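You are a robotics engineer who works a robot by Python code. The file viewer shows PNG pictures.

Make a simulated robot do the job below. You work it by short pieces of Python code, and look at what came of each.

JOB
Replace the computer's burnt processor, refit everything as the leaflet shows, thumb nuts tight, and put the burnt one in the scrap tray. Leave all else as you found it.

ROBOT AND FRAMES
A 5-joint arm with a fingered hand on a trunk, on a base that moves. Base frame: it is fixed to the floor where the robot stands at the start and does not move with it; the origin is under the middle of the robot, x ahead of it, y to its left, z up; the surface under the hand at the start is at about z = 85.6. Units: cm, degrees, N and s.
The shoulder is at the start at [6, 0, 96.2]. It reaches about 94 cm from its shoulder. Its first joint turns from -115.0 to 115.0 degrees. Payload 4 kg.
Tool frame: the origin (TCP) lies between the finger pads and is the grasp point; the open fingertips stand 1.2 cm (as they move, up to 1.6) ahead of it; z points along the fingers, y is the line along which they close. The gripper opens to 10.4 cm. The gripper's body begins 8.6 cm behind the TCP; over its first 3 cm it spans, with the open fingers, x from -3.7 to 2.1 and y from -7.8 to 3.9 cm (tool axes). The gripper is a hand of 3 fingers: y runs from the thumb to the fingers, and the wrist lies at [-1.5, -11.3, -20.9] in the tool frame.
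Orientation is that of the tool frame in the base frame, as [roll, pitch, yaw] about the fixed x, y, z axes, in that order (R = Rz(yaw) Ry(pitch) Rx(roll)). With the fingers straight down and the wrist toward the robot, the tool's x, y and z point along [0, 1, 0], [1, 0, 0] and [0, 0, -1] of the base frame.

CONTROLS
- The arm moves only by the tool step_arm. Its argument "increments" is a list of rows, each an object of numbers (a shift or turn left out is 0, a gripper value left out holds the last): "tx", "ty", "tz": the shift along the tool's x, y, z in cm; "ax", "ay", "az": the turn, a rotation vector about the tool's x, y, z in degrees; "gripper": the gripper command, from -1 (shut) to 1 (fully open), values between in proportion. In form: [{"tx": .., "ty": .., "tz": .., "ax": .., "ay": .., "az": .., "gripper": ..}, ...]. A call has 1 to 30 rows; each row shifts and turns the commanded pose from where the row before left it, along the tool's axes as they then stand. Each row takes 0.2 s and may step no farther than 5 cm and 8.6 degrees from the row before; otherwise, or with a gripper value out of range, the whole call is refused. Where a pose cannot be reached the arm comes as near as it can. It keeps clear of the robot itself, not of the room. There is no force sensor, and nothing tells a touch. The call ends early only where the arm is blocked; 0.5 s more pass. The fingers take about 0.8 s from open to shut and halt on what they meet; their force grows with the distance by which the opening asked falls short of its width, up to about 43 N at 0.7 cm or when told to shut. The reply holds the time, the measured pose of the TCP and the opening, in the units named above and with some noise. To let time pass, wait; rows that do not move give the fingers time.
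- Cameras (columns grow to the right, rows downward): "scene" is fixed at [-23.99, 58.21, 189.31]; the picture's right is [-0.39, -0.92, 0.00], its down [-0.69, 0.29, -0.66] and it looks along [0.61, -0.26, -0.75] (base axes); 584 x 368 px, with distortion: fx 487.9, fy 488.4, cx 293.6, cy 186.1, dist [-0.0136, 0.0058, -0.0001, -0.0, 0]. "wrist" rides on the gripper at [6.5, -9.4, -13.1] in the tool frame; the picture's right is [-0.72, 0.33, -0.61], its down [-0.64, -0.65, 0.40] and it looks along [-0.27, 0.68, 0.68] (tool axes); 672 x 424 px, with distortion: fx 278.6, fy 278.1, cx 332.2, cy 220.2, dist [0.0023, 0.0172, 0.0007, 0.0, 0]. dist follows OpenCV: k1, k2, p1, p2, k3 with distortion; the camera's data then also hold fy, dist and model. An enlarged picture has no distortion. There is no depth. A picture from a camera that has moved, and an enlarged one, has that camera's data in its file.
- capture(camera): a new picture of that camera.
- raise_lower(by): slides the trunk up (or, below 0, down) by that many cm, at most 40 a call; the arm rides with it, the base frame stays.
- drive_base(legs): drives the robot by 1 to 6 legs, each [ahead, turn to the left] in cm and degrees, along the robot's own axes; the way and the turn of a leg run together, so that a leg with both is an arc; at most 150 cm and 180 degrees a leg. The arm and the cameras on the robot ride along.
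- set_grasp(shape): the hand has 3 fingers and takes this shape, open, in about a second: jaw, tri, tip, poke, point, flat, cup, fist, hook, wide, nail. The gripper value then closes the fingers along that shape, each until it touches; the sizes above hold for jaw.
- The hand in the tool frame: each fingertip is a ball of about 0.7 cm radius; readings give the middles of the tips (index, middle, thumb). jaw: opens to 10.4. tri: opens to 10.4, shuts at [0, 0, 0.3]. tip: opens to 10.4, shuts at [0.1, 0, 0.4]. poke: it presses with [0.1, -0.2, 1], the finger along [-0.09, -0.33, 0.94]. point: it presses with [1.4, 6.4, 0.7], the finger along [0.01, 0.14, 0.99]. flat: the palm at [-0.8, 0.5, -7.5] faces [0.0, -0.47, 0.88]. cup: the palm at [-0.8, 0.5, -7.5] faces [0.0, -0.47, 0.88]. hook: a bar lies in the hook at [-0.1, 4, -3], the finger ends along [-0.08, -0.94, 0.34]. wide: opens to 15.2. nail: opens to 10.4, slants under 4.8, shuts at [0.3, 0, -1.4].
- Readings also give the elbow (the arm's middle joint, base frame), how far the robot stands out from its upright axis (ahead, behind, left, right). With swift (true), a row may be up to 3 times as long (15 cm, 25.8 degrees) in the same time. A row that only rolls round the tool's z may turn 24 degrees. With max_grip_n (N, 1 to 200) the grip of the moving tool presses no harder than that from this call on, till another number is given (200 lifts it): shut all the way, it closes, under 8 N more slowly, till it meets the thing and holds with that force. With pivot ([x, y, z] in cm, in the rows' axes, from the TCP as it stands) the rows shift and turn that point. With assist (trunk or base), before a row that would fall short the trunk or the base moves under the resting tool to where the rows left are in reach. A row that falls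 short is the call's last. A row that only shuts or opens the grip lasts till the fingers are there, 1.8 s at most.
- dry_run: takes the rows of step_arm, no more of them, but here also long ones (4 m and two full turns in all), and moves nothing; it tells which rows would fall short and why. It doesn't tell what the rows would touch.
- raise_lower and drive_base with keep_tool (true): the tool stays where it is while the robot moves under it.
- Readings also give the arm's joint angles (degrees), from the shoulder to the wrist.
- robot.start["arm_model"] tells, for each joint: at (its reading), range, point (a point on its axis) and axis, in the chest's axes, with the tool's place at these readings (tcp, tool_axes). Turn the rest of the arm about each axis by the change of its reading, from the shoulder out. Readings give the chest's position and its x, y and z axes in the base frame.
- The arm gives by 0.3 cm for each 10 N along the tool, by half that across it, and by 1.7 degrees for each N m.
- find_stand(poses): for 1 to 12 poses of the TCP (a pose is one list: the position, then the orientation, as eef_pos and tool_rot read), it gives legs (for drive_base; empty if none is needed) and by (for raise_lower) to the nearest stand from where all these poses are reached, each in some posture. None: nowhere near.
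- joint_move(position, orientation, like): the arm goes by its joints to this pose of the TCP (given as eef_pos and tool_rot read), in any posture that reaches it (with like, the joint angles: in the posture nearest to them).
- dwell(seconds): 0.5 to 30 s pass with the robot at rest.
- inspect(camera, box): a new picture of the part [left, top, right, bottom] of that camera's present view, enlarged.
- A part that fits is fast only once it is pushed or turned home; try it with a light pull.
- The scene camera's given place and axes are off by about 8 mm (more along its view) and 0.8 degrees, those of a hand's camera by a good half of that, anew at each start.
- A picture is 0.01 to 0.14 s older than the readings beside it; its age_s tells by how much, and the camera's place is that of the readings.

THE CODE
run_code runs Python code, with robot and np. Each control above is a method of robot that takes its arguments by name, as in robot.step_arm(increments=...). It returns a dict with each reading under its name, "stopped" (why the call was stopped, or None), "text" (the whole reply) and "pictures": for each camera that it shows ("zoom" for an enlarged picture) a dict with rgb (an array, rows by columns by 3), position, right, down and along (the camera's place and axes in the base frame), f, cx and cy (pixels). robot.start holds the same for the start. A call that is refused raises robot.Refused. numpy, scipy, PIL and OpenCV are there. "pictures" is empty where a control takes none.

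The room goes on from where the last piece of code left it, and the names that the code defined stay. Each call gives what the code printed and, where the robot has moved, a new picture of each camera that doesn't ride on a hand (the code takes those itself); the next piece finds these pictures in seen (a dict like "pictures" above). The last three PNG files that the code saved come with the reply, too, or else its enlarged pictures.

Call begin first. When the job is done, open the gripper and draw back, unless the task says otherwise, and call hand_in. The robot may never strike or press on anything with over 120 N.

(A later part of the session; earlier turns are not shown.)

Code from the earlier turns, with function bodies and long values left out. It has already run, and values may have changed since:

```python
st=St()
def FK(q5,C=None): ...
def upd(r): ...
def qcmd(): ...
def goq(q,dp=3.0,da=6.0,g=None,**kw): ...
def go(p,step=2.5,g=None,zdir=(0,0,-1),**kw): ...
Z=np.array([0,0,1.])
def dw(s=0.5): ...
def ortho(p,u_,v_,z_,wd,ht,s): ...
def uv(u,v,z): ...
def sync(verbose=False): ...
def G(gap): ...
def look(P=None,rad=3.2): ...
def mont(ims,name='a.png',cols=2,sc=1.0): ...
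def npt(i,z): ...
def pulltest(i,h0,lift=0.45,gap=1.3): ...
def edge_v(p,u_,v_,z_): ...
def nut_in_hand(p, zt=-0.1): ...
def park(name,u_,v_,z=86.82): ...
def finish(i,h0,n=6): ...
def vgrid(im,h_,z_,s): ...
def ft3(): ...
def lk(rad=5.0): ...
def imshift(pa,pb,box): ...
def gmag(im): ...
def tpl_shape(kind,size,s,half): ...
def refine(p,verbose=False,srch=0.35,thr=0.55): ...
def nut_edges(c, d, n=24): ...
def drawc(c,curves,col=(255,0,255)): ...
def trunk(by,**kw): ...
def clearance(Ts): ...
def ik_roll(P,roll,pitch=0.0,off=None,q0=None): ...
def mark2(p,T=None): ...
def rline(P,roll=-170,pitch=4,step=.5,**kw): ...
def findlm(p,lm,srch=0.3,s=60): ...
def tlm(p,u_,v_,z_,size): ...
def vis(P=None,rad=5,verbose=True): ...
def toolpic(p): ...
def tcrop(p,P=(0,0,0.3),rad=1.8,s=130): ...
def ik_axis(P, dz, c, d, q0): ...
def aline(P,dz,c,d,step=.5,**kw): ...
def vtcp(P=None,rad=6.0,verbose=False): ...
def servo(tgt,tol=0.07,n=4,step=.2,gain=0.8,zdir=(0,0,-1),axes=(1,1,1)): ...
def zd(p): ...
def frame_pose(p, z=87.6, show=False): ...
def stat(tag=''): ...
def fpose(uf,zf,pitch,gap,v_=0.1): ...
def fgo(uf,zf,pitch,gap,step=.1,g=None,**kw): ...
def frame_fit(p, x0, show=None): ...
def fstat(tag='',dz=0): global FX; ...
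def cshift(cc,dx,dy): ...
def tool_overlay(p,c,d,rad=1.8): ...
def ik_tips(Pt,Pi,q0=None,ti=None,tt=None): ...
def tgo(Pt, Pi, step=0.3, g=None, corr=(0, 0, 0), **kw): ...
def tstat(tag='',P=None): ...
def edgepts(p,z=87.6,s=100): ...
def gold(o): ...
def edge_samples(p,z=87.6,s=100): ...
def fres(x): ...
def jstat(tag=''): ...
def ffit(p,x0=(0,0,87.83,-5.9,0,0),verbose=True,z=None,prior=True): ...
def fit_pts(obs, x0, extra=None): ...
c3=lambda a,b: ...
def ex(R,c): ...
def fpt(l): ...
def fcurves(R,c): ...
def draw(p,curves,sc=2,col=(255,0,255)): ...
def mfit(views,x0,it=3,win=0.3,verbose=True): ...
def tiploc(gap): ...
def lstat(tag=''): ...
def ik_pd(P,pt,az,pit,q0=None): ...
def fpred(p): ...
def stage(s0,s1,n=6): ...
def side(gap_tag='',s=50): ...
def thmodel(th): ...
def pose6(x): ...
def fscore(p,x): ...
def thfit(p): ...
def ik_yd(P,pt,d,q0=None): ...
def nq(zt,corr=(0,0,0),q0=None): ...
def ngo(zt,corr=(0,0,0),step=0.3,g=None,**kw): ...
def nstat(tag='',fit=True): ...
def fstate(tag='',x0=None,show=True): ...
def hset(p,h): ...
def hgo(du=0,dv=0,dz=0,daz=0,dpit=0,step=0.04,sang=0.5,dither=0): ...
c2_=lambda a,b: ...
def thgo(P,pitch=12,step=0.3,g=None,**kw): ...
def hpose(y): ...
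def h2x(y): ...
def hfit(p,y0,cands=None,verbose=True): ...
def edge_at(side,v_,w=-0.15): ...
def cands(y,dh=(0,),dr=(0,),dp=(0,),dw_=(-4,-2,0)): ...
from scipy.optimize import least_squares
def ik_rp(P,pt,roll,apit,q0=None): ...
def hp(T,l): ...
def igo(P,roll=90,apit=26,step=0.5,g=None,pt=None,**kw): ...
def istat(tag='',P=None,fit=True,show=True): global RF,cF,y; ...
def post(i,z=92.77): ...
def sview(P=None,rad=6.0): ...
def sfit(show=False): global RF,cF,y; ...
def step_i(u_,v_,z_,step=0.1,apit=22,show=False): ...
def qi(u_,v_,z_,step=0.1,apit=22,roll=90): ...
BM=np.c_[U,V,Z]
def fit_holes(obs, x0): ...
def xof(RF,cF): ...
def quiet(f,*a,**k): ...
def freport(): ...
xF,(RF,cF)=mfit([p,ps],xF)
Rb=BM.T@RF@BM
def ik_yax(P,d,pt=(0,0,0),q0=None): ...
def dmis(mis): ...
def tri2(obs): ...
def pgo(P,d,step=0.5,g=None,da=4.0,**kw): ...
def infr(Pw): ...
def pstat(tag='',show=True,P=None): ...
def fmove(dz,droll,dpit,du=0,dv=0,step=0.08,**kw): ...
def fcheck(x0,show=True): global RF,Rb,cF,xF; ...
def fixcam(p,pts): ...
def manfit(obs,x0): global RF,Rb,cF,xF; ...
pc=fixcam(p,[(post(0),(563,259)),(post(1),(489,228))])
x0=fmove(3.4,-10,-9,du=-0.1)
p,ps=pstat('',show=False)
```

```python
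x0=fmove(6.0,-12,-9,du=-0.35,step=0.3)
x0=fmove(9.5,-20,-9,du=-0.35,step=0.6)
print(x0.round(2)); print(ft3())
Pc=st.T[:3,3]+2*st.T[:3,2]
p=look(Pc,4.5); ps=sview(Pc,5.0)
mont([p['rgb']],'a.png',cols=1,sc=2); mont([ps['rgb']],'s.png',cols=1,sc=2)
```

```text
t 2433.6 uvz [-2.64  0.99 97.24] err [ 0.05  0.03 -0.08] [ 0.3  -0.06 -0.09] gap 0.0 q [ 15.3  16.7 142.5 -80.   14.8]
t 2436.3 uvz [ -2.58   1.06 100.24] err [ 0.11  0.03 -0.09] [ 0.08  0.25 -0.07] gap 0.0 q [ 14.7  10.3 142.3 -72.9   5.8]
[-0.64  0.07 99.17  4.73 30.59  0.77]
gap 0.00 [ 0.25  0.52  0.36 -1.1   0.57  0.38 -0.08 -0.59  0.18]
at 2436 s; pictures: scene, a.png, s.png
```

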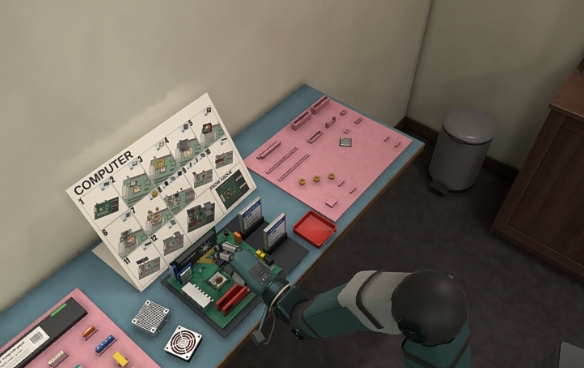

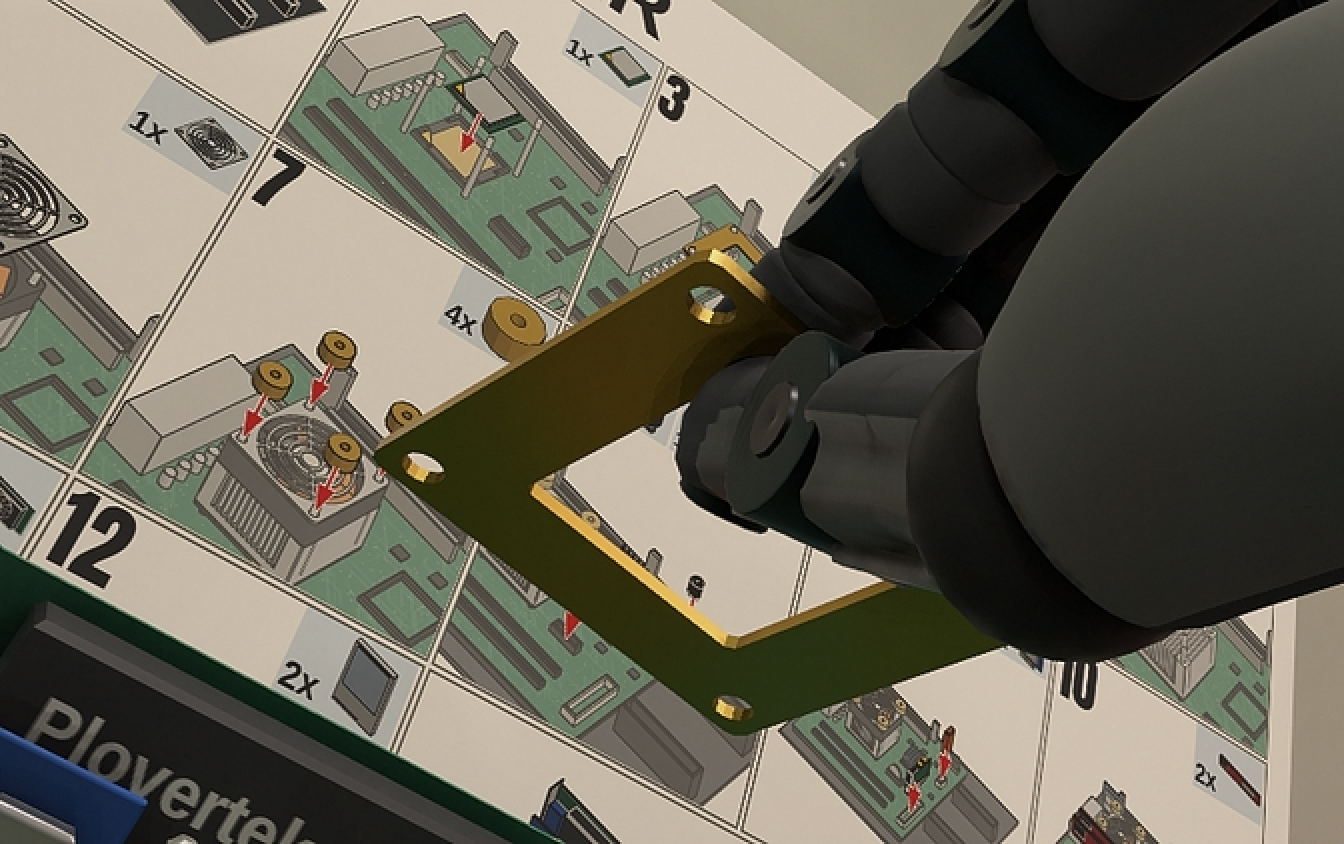

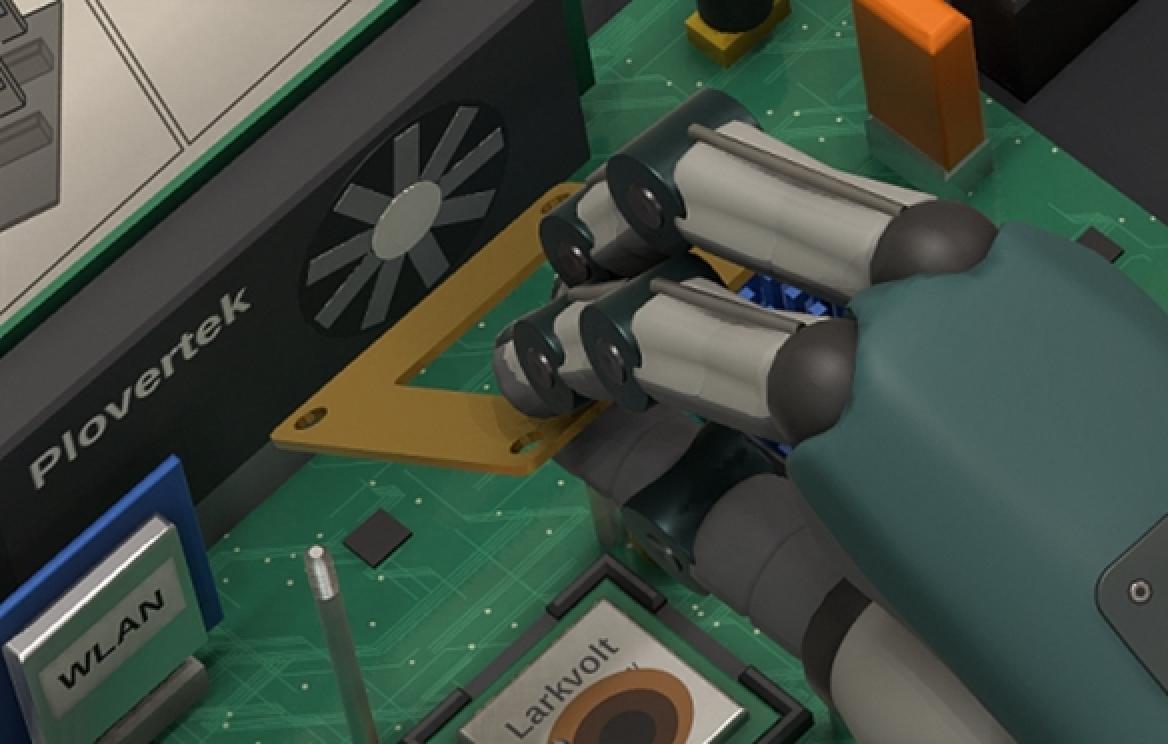

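```python
manfit([(p,(-2.5,2.5),(712,304)),(p,(2.5,2.5),(423,466)),(p,(2.5,-2.5),(733,707)),(ps,(2.5,2.5),(310,418)),(ps,(2.5,-2.5),(557,206)),(ps,(-2.5,2.5),(526,443))],x0)
Th=p['T']; FIH=(Th[:3,:3].T@BM@Rb, Th[:3,:3].T@(cF-Th[:3,3])); print(FIH[0].round(2),FIH[1].round(2))
print([infr(Th[:3,:3]@np.array(t_)+Th[:3,3]).tolist() for t_ in st.r['fingertips']])
pa=sview(uv(0,22,85.6),20); pb=sview(uv(0,-50,85.6),26)
oa=ortho(pa,0,22,85.6,36,32,22); ob=ortho(pb,0,-50,85.6,56,32,18)
print(type(oa), np.shape(oa))
mont([oa],'a.png',cols=1); mont([ob],'b.png',cols=1)
```

```text
[-0.38 -0.2  98.7   6.1  34.37  5.86] 3.99
(-2.5, -2.5, -0.075) [-2.31 -2.99 99.71]
(-3, -3, -0.15) [-2.73 -3.54 99.86]
(-3, 3, -0.15) [ -3.12   2.4  100.63]
(3, 3, -0.15) [ 1.8   3.16 97.29]
(3, -3, -0.15) [ 2.19 -2.78 96.51]
normal [ 0.57 -0.07  0.82] e1 [ 0.82  0.13 -0.56] e2 [-0.07  0.99  0.13]
post dir angles [-34.2   9. ]
tip 0 [ 1.91  2.04 -6.25]
tip 1 [ 6.01  1.72 -3.42]
tip 2 [ 5.37 -3.23 -3.07]
tip 3 [ 1.27 -2.9  -5.9 ]
[[ 0.05  1.   -0.  ]
 [-0.13  0.01  0.99]
 [ 0.99 -0.05  0.14]] [-1.47 -0.28  2.56]
[[-2.2, 1.83, 0.49], [-2.26, 0.48, 0.55], [-2.25, 1.5, -0.63]]
<class 'numpy.ndarray'> (704, 792, 3)
at 2436 s; pictures: a.png, b.png
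```

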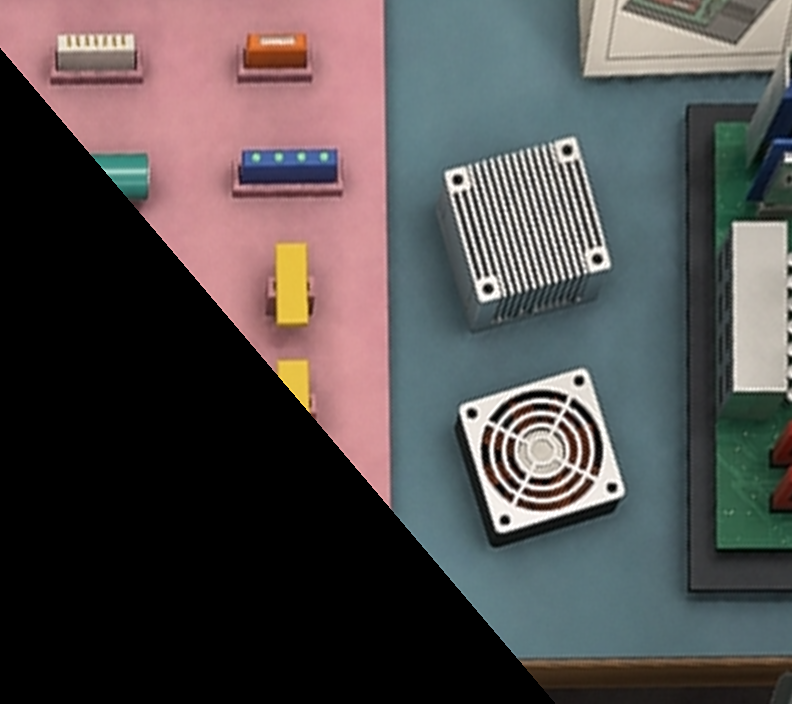

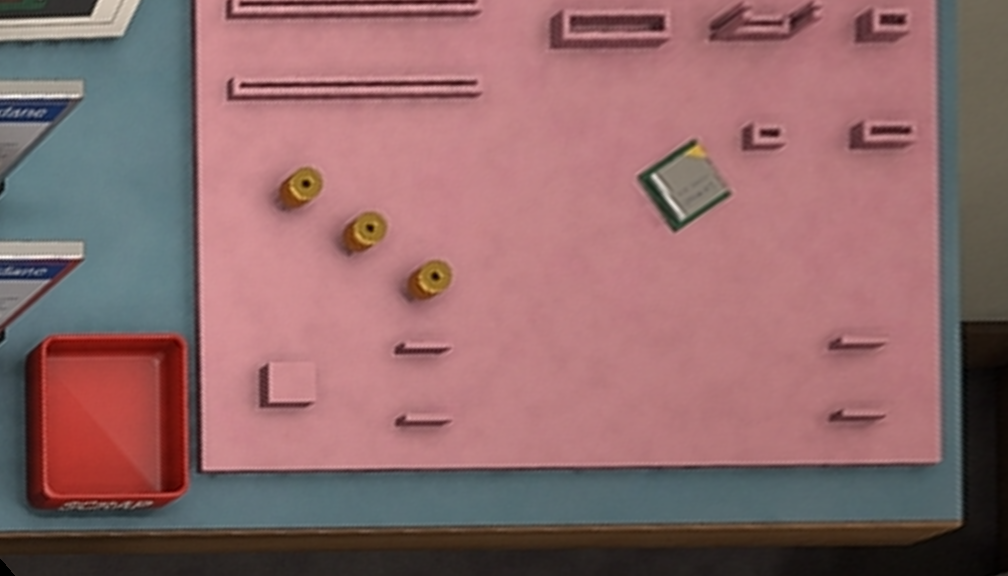

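```python
def ik_edge(E,phi,q0=None,FI=None):
    Rf,cf=FIH if FI is None else FI
    el=cf+Rf@np.array([3,0,-0.15])
    def res(q):
        T=FK(q); return np.r_[T[:3,:3]@el+T[:3,3]-E,(T[:3,:3]@Rf[:,1])[2]*20,(np.degrees(np.arccos(-T[2,2]))-phi)*0.3]
    s=least_squares(res,np.array(st.q if q0 is None else q0,float)); assert s.cost<1e-4,s.cost
    return s.x
EP=uv(-2.9,-56.2,85.6)
qa=ik_edge(uv(-1,0,105),50); qb=ik_edge(EP+np.array([0,0,19.]),50,q0=[60,30,90,-30,0]); qc=ik_edge(EP+np.array([0,0,2.]),50,q0=qb)
for q in (qa,qb,qc):
    T=FK(q); print(q.round(1),'tcp',hp(T,(0,0,0)).round(1),'cam',hp(T,(6.5,-9.4,-13.1)).round(1),'body',hp(T,(0,-7.8,-8.6)).round(1),'wrist',hp(T,(-1.5,-11.3,-20.9)).round(1))
r=goq(qa,dp=1.5,da=3.0)
print(ft3())
r=goq(qb,dp=2.5,da=3.0)
print(ft3())
sync()
r=goq(ik_edge(EP+np.array([0,0,3.]),50),dp=1.5,da=3.0)
print(ft3())
Pc=st.T[:3,3]+2*st.T[:3,2]
p=look(Pc,4.5); ps=sview(Pc,6.0)
Th=p['T']; RF=Th[:3,:3]@FIH[0]@BM.T; cF=Th[:3,:3]@FIH[1]+Th[:3,3]
mont([draw(p,fcurves(RF,cF),sc=2)],'a.png',cols=1); mont([draw(ps,fcurves(RF,cF),sc=2)],'s.png',cols=1)
```

```text
[ 13.7 -13.1 136.2 -30.   -2.1] tcp [ -4.7   1.4 109.1] cam [-21.    7.5 110.1] body [-16.3   1.1 108.7] wrist [-28.   -0.6 114. ]
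[ 61.2  21.6  95.7 -24.2  -2.1] tcp [ -4.4 -52.5 108.7] cam [-10.9 -36.4 109.7] body [-12.5 -44.2 108.3] wrist [-21.5 -36.7 113.6]
[ 61.2  36.9 102.7 -46.6  -2.1] tcp [ -4.4 -52.5  91.7] cam [-10.9 -36.4  92.7] body [-12.5 -44.2  91.3] wrist [-21.5 -36.7  96.6]
t 2438.3 uvz [ -4.9    1.36 108.94] err [-0.17 -0.01 -0.19] [ 0.04 -0.13  0.01] gap 0.0 q [ 13.7 -13.2 136.7 -30.6  -2.1]
gap 0.00 [ 0.14  0.38  0.36 -1.1   0.57  0.38 -0.08 -0.59  0.18]
t 2444.1 uvz [ -4.54 -52.4  108.72] err [-0.14  0.13 -0.01] [-0.28 -0.04  0.01] gap 0.0 q [ 61.2  21.4  95.9 -24.5  -2.3]
gap 0.00 [ 0.61  0.51  0.34 -1.1   0.57  0.38  0.19 -0.61  0.24]
t 2446.8 uvz [ -4.39 -52.49  92.75] err [0.02 0.04 0.02] [-0.21  0.03  0.09] gap 0.0 q [ 61.2  35.9 102.6 -45.7  -2.3]
gap 0.00 [ 0.72  0.42  0.35 -1.1   0.57  0.38  0.08 -0.69  0.24]
at 2447 s; pictures: scene, a.png, s.png
```

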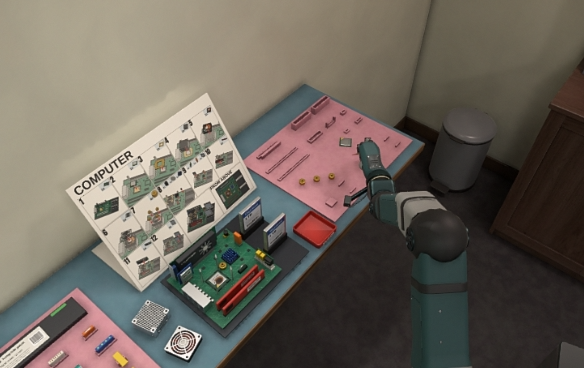

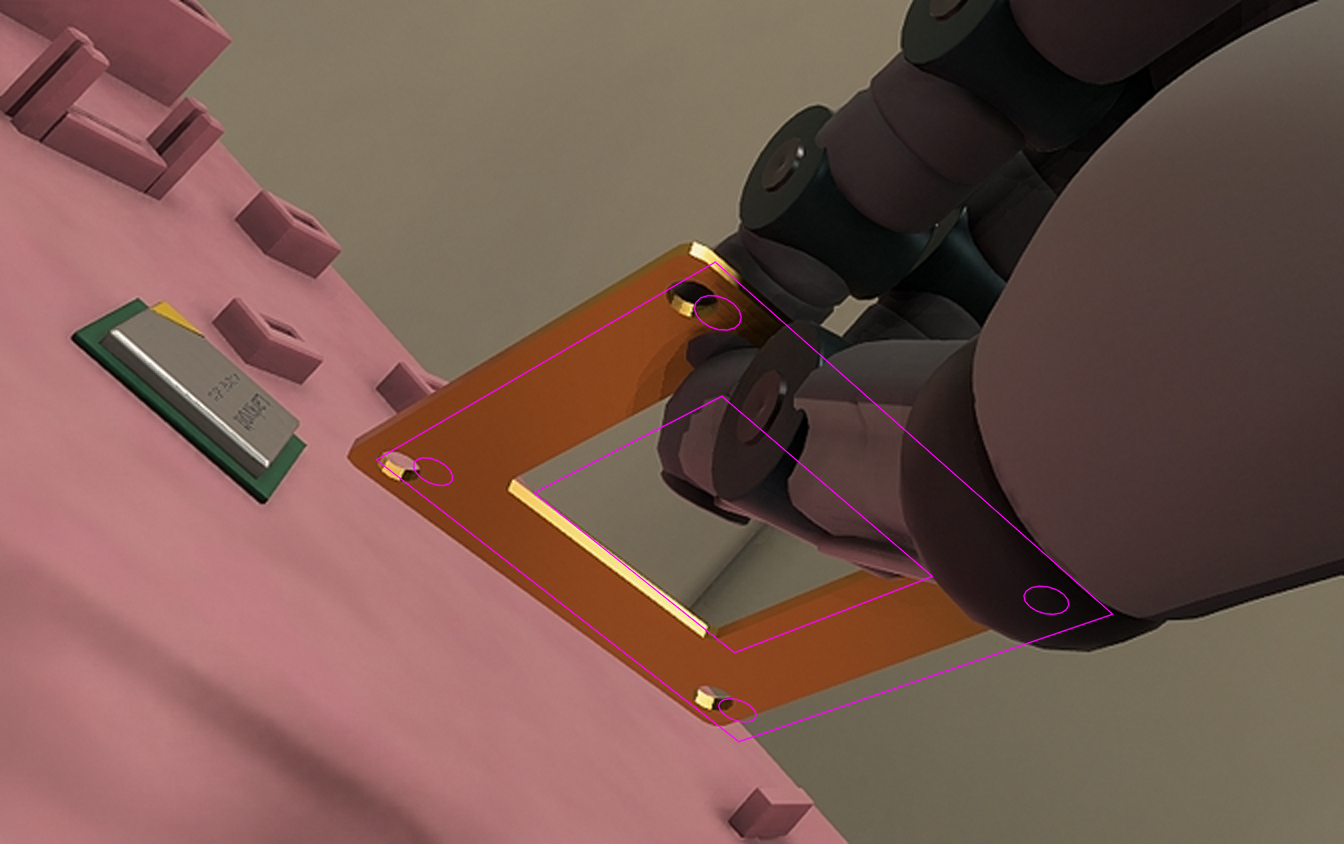

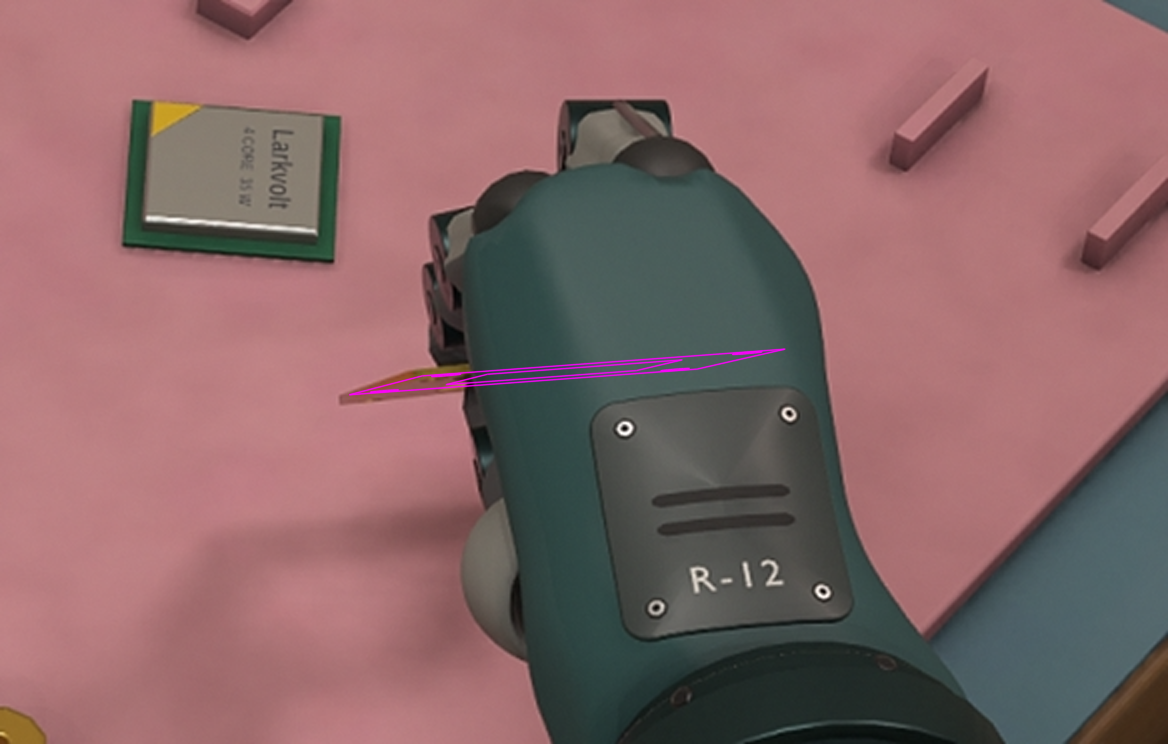

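```python
EP=uv(-2.9,-59.0,85.6)
r=goq(ik_edge(EP+np.array([0,0,2.]),48),dp=1.0,da=3.0)
sync()
r=goq(ik_edge(EP+np.array([0,0,0.02]),48),dp=0.3,da=3.0)
T=FK(qcmd()); c0=T[:3,:3]@np.array([0.08,-0.65,0.24])+T[:3,3]
dd=-T[:3,2].copy(); dd[2]=0; dd/=np.linalg.norm(dd)   # horizontal, toward the robot
lat=c0-EP; lat-=dd*(lat@dd); lat[2]=0
L=np.hypot((c0-EP)@dd,(c0-EP)[2]); a0=np.degrees(np.arctan2((c0-EP)[2],(c0-EP)@dd)); print('L',L,'a0',a0,lat)
ROLL=qcmd()[4]
def th_arc(a,phi,yth,back=0,step=0.2,**kw):
    c=EP+lat+dd*(L*np.cos(np.radians(a))+back)+Z*L*np.sin(np.radians(a))
    q=ik_rp(c,np.array([0.05,yth,0.24]),ROLL,phi+37,q0=st.q)
    return goq(q,dp=step,da=1.5,**kw)
r=th_arc(a0-10,48,-0.7,max_grip_n=4)
print(ft3())
Pc=st.T[:3,3]+2*st.T[:3,2]
p=look(Pc,4.5); ps=sview(Pc,6.0)
mont([p['rgb']],'a.png',cols=1,sc=2); mont([ps['rgb']],'s.png',cols=1,sc=2)
```

```text
t 2448.0 uvz [ -4.21 -55.29  91.77] err [-0.    0.11 -0.09] [-0.11 -0.23  0.03] gap 0.0 q [ 62.5  39.   97.  -41.2  -2.1]
t 2449.7 uvz [ -4.35 -55.41  89.95] err [-0.14 -0.01  0.07] [-0.18 -0.16 -0.17] gap 0.0 q [ 62.6  41.1  97.  -43.4  -2.2]
L 5.287769695584335 a0 43.35045914131505 [0.53 1.3  0.  ]
t 2451.1 uvz [ -4.7  -54.88  89.28] err [-0.16  0.08  0.09] [-0.13 -0.12 -0.11] gap 0.0 q [ 62.6  41.   98.5 -44.8  -2.1]
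gap 0.00 [ 0.53  0.5   0.42 -1.1   0.57  0.38 -0.03 -0.75  0.33]
at 2451 s; pictures: scene, a.png, s.png
```

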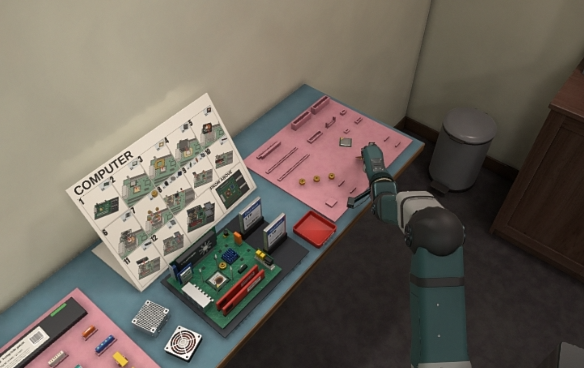

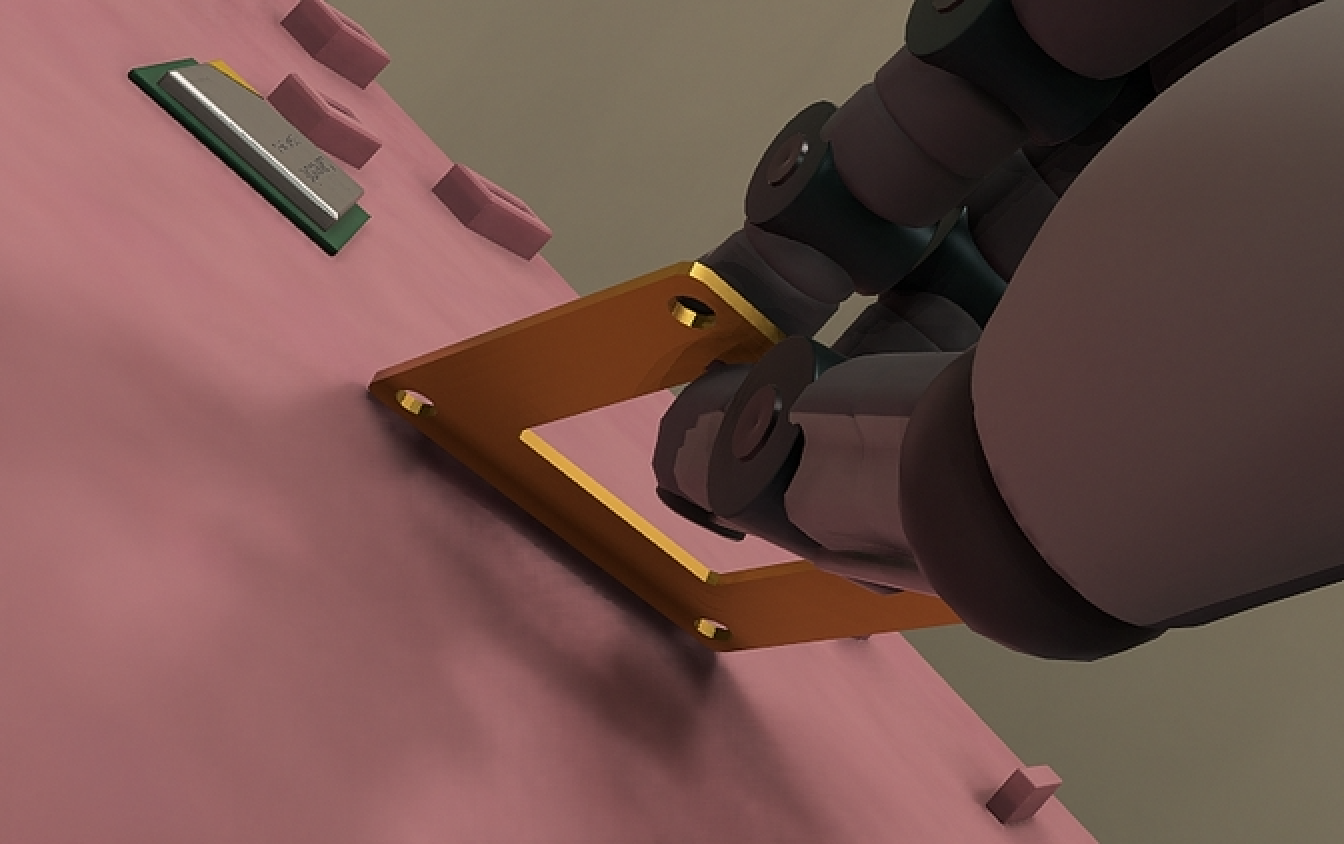

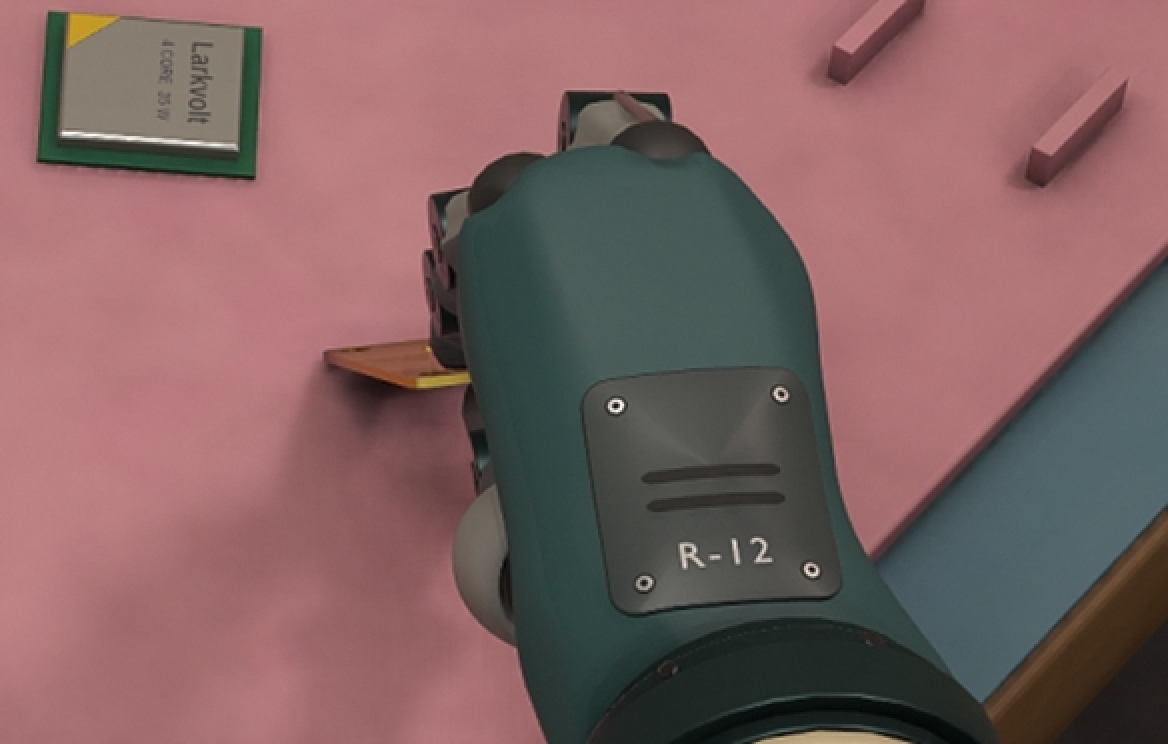

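```python
r=th_arc(27,47,-0.75)
r=th_arc(25,46,-1.2,g=G(0.9))
dw(0.6)
r=th_arc(11.5,42,-1.2)
print(ft3())
Pc=st.T[:3,3]+1*st.T[:3,2]
p=look(Pc,4.5); ps=sview(Pc,6.0)
mont([p['rgb']],'a.png',cols=1,sc=2); mont([ps['rgb']],'s.png',cols=1,sc=2)
```

```text
t 2452.0 uvz [ -4.57 -54.78  88.81] err [ 0.13 -0.    0.1 ] [ 0.08 -0.19  0.04] gap 0.0 q [ 62.6  41.   98.7 -43.9  -2.1]
t 2452.9 uvz [ -4.64 -54.86  88.86] err [-0.12  0.08 -0.01] [ 0.08 -0.19 -0.11] gap 0.64 q [ 62.7  40.9  98.  -42.   -2. ]
t 2455.1 uvz [ -4.7  -54.58  87.66] err [0.03 0.12 0.02] [-0.21 -0.01  0.13] gap 0.73 q [ 62.4  40.6  97.6 -37.3  -2.3]
gap 0.73 [ 0.64  0.95  0.39 -1.1   1.06  0.39 -0.02 -1.25  0.24]
at 2455 s; pictures: scene, a.png, s.png
```

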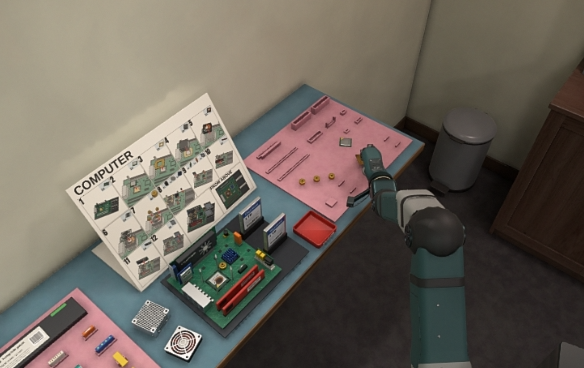

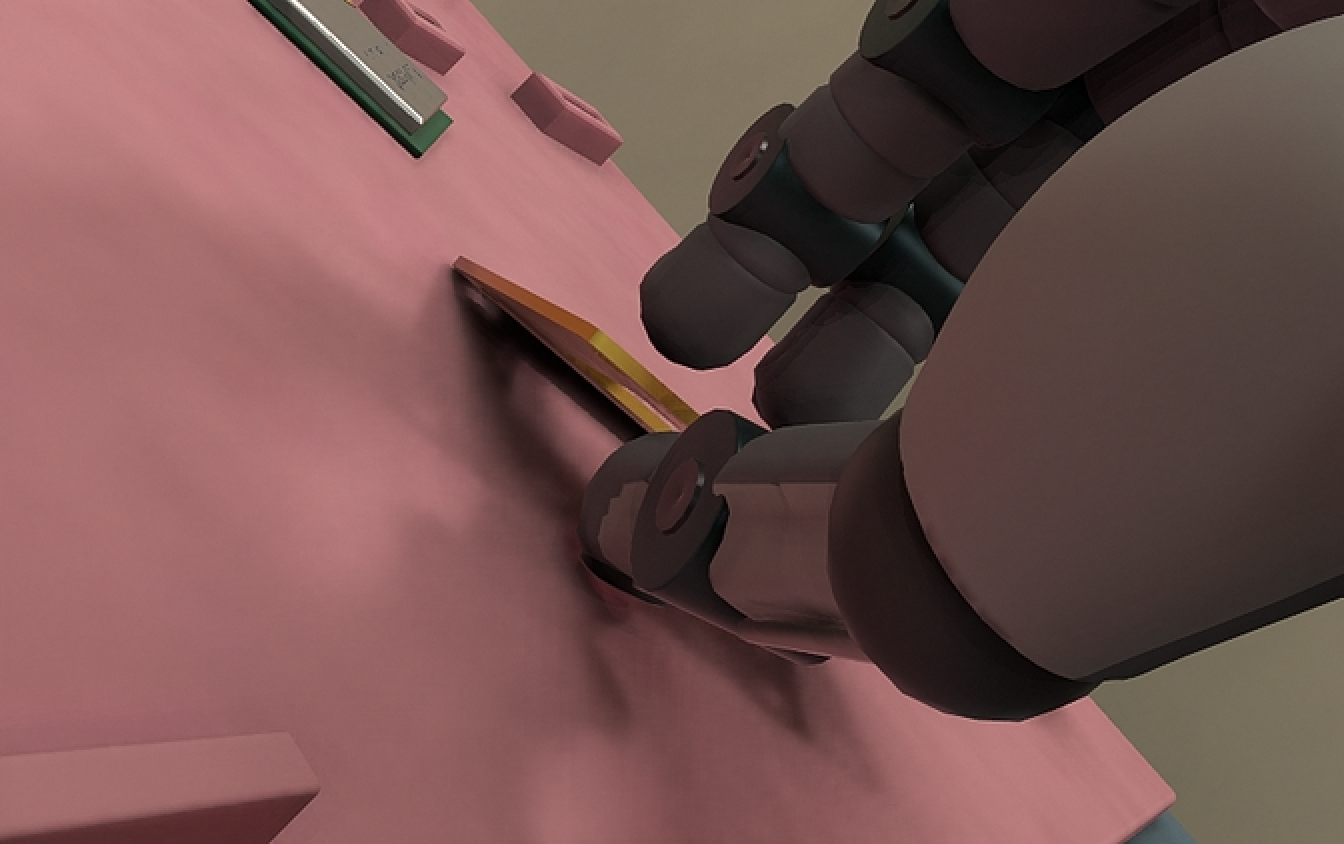

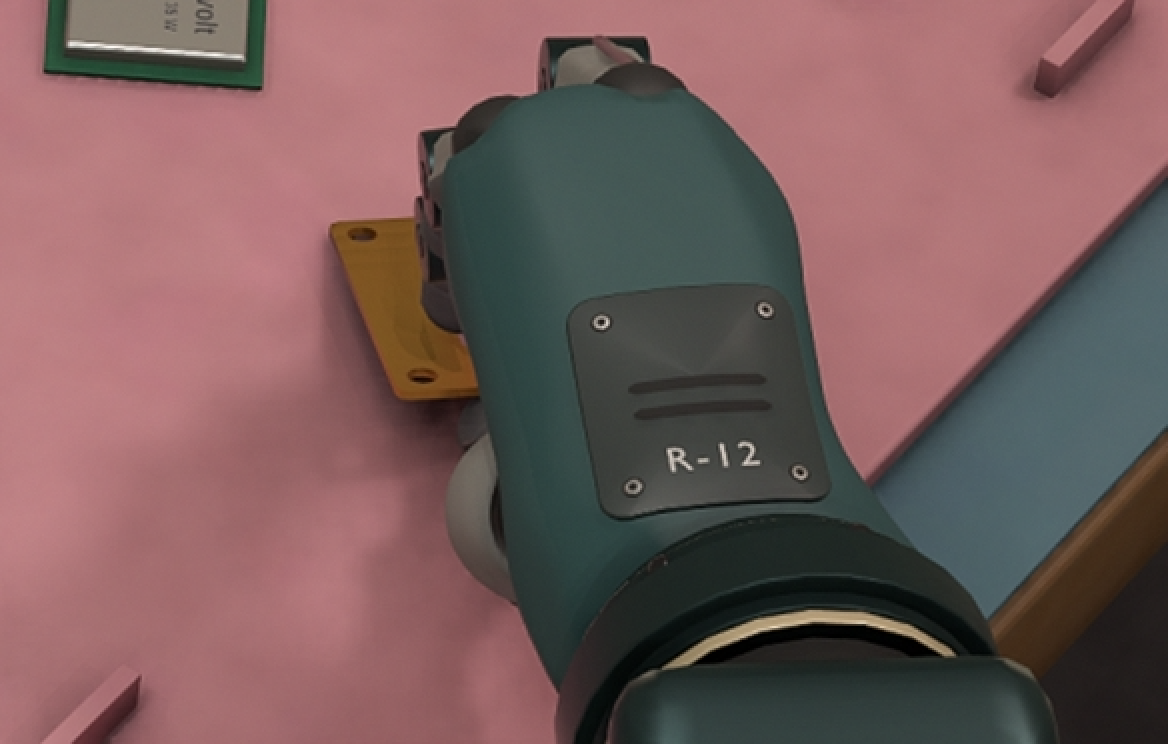

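```python
r=th_arc(12,42,-1.2,back=2.2,step=0.4)
dw(0.5)
Pc=st.T[:3,3]+2*st.T[:3,2]
p=look(Pc,4.5); ps=sview(Pc,6.0)
mont([p['rgb']],'a.png',cols=1,sc=2); mont([ps['rgb']],'s.png',cols=1,sc=2)
```

```text
t 2456.7 uvz [ -6.25 -52.93  87.76] err [-0.1   0.11  0.08] [-0.21 -0.01  0.07] gap 0.82 q [ 62.4  37.8 102.8 -39.8  -2.3]
at 2457 s; pictures: scene, a.png, s.png
```

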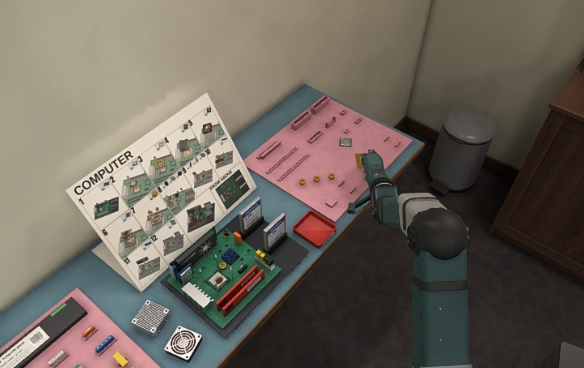

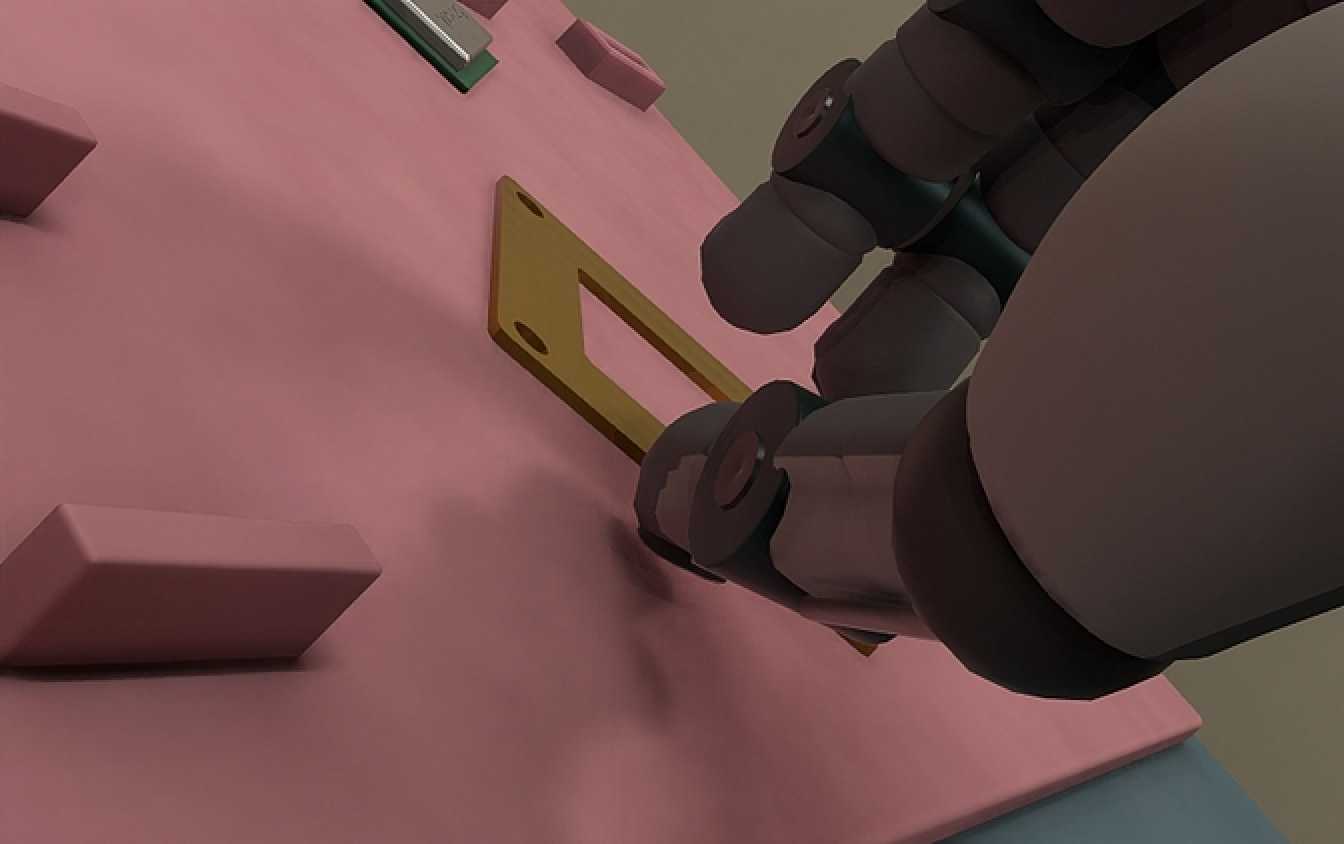

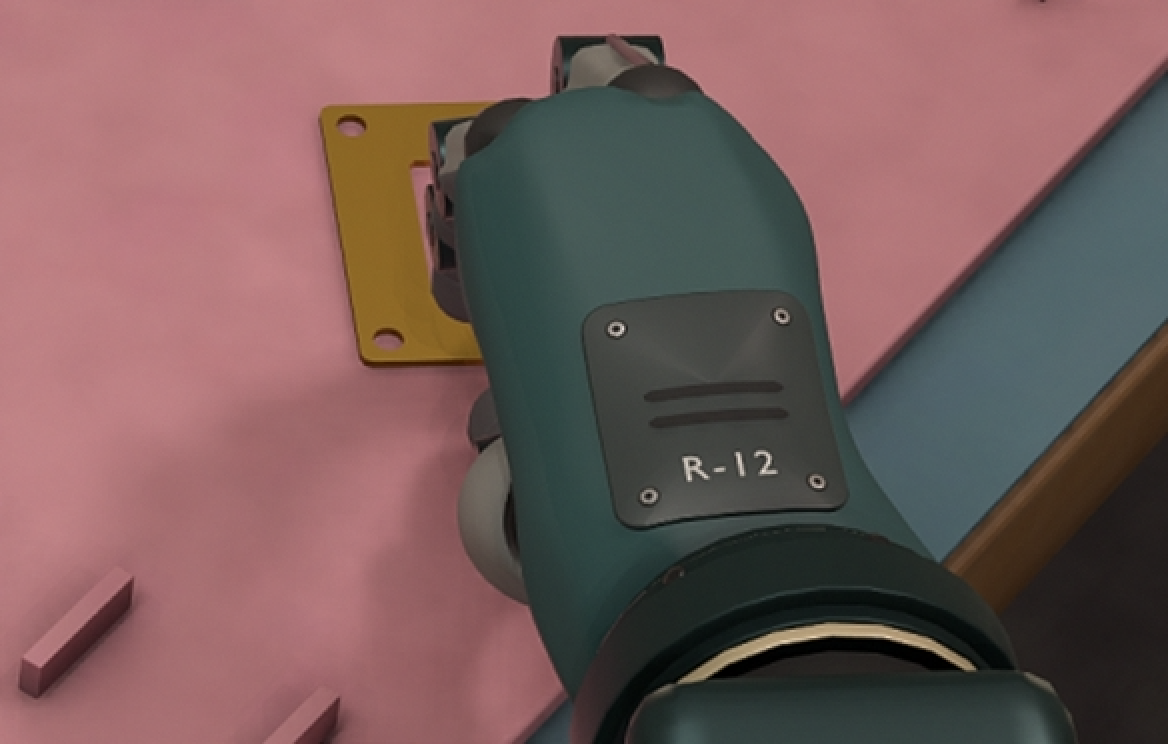

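```python
T=st.Tc.copy()
q=ik_rp(T[:3,3]+np.array([0,0,6.]),np.zeros(3),0,70); r=goq(q,dp=1.5)
r=go(uv(-8,-52,103),step=2.5)
r=robot.set_grasp(shape='nail'); upd(r); st.g=1.0
pf=look(uv(-5,-56.8,85.7),6.0)
r=go(uv(-5,-25,105),step=4,g=G(4.4),max_grip_n=5)
r=go(uv(0,0,103),step=4)
sync()
r=go(uv(0,0,97),step=2)
p=tstat('over',uv(0,0,87.5))
pz=look(uv(0,0,87.5),2.8)
ps=sview(uv(0,0,87.5),4.0)
print(ft3())
mont([pf['rgb']],'f.png',cols=1,sc=1.5); mont([pz['rgb']],'a.png',cols=1,sc=2); mont([ps['rgb']],'s.png',cols=1,sc=2)
```

```text
t 2458.6 uvz [ -5.99 -52.97  93.75] err [0.16 0.07 0.07] [ 0.2  -0.09 -0.01] gap 0.82 q [ 62.6  30.2  97.2 -17.4   0.1]
t 2461.5 uvz [ -8.06 -52.13 102.85] err [-0.06 -0.13 -0.15] [ 0.    0.   -0.17] gap 0.82 q [63.2 35.6 56.8 50.6  0.1]
t 2465.3 uvz [ -4.93 -24.89 104.88] err [ 0.07  0.11 -0.12] [0.04 0.09 0.04] gap 4.36 q [41.7  9.5 91.7 41.9  0. ]
t 2467.3 uvz [ -0.12   0.26 102.88] err [-0.12  0.26 -0.12] [ 0.1  -0.    0.08] gap 4.36 q [15.2  9.1 95.6 38.3  0.2]
t 2468.6 uvz [-0.13  0.35 96.88] err [-0.13  0.35 -0.12] [ 0.1 -0.  -0. ] gap 4.36 q [ 15.3  11.2 102.7  29.    0.1]
over tcp [-0.17  0.1  96.96] err [-0.17  0.1  -0.04] idx [ 2.74  0.19 98.38] th [-3.16  0.28 98.5 ] gap 4.36 nlm 14
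gap 4.36 [ 0.1   2.91 -1.41 -0.85 -0.26 -4.68  0.17 -2.99 -1.55]
at 2469 s; pictures: scene, f.png, a.png, s.png
```

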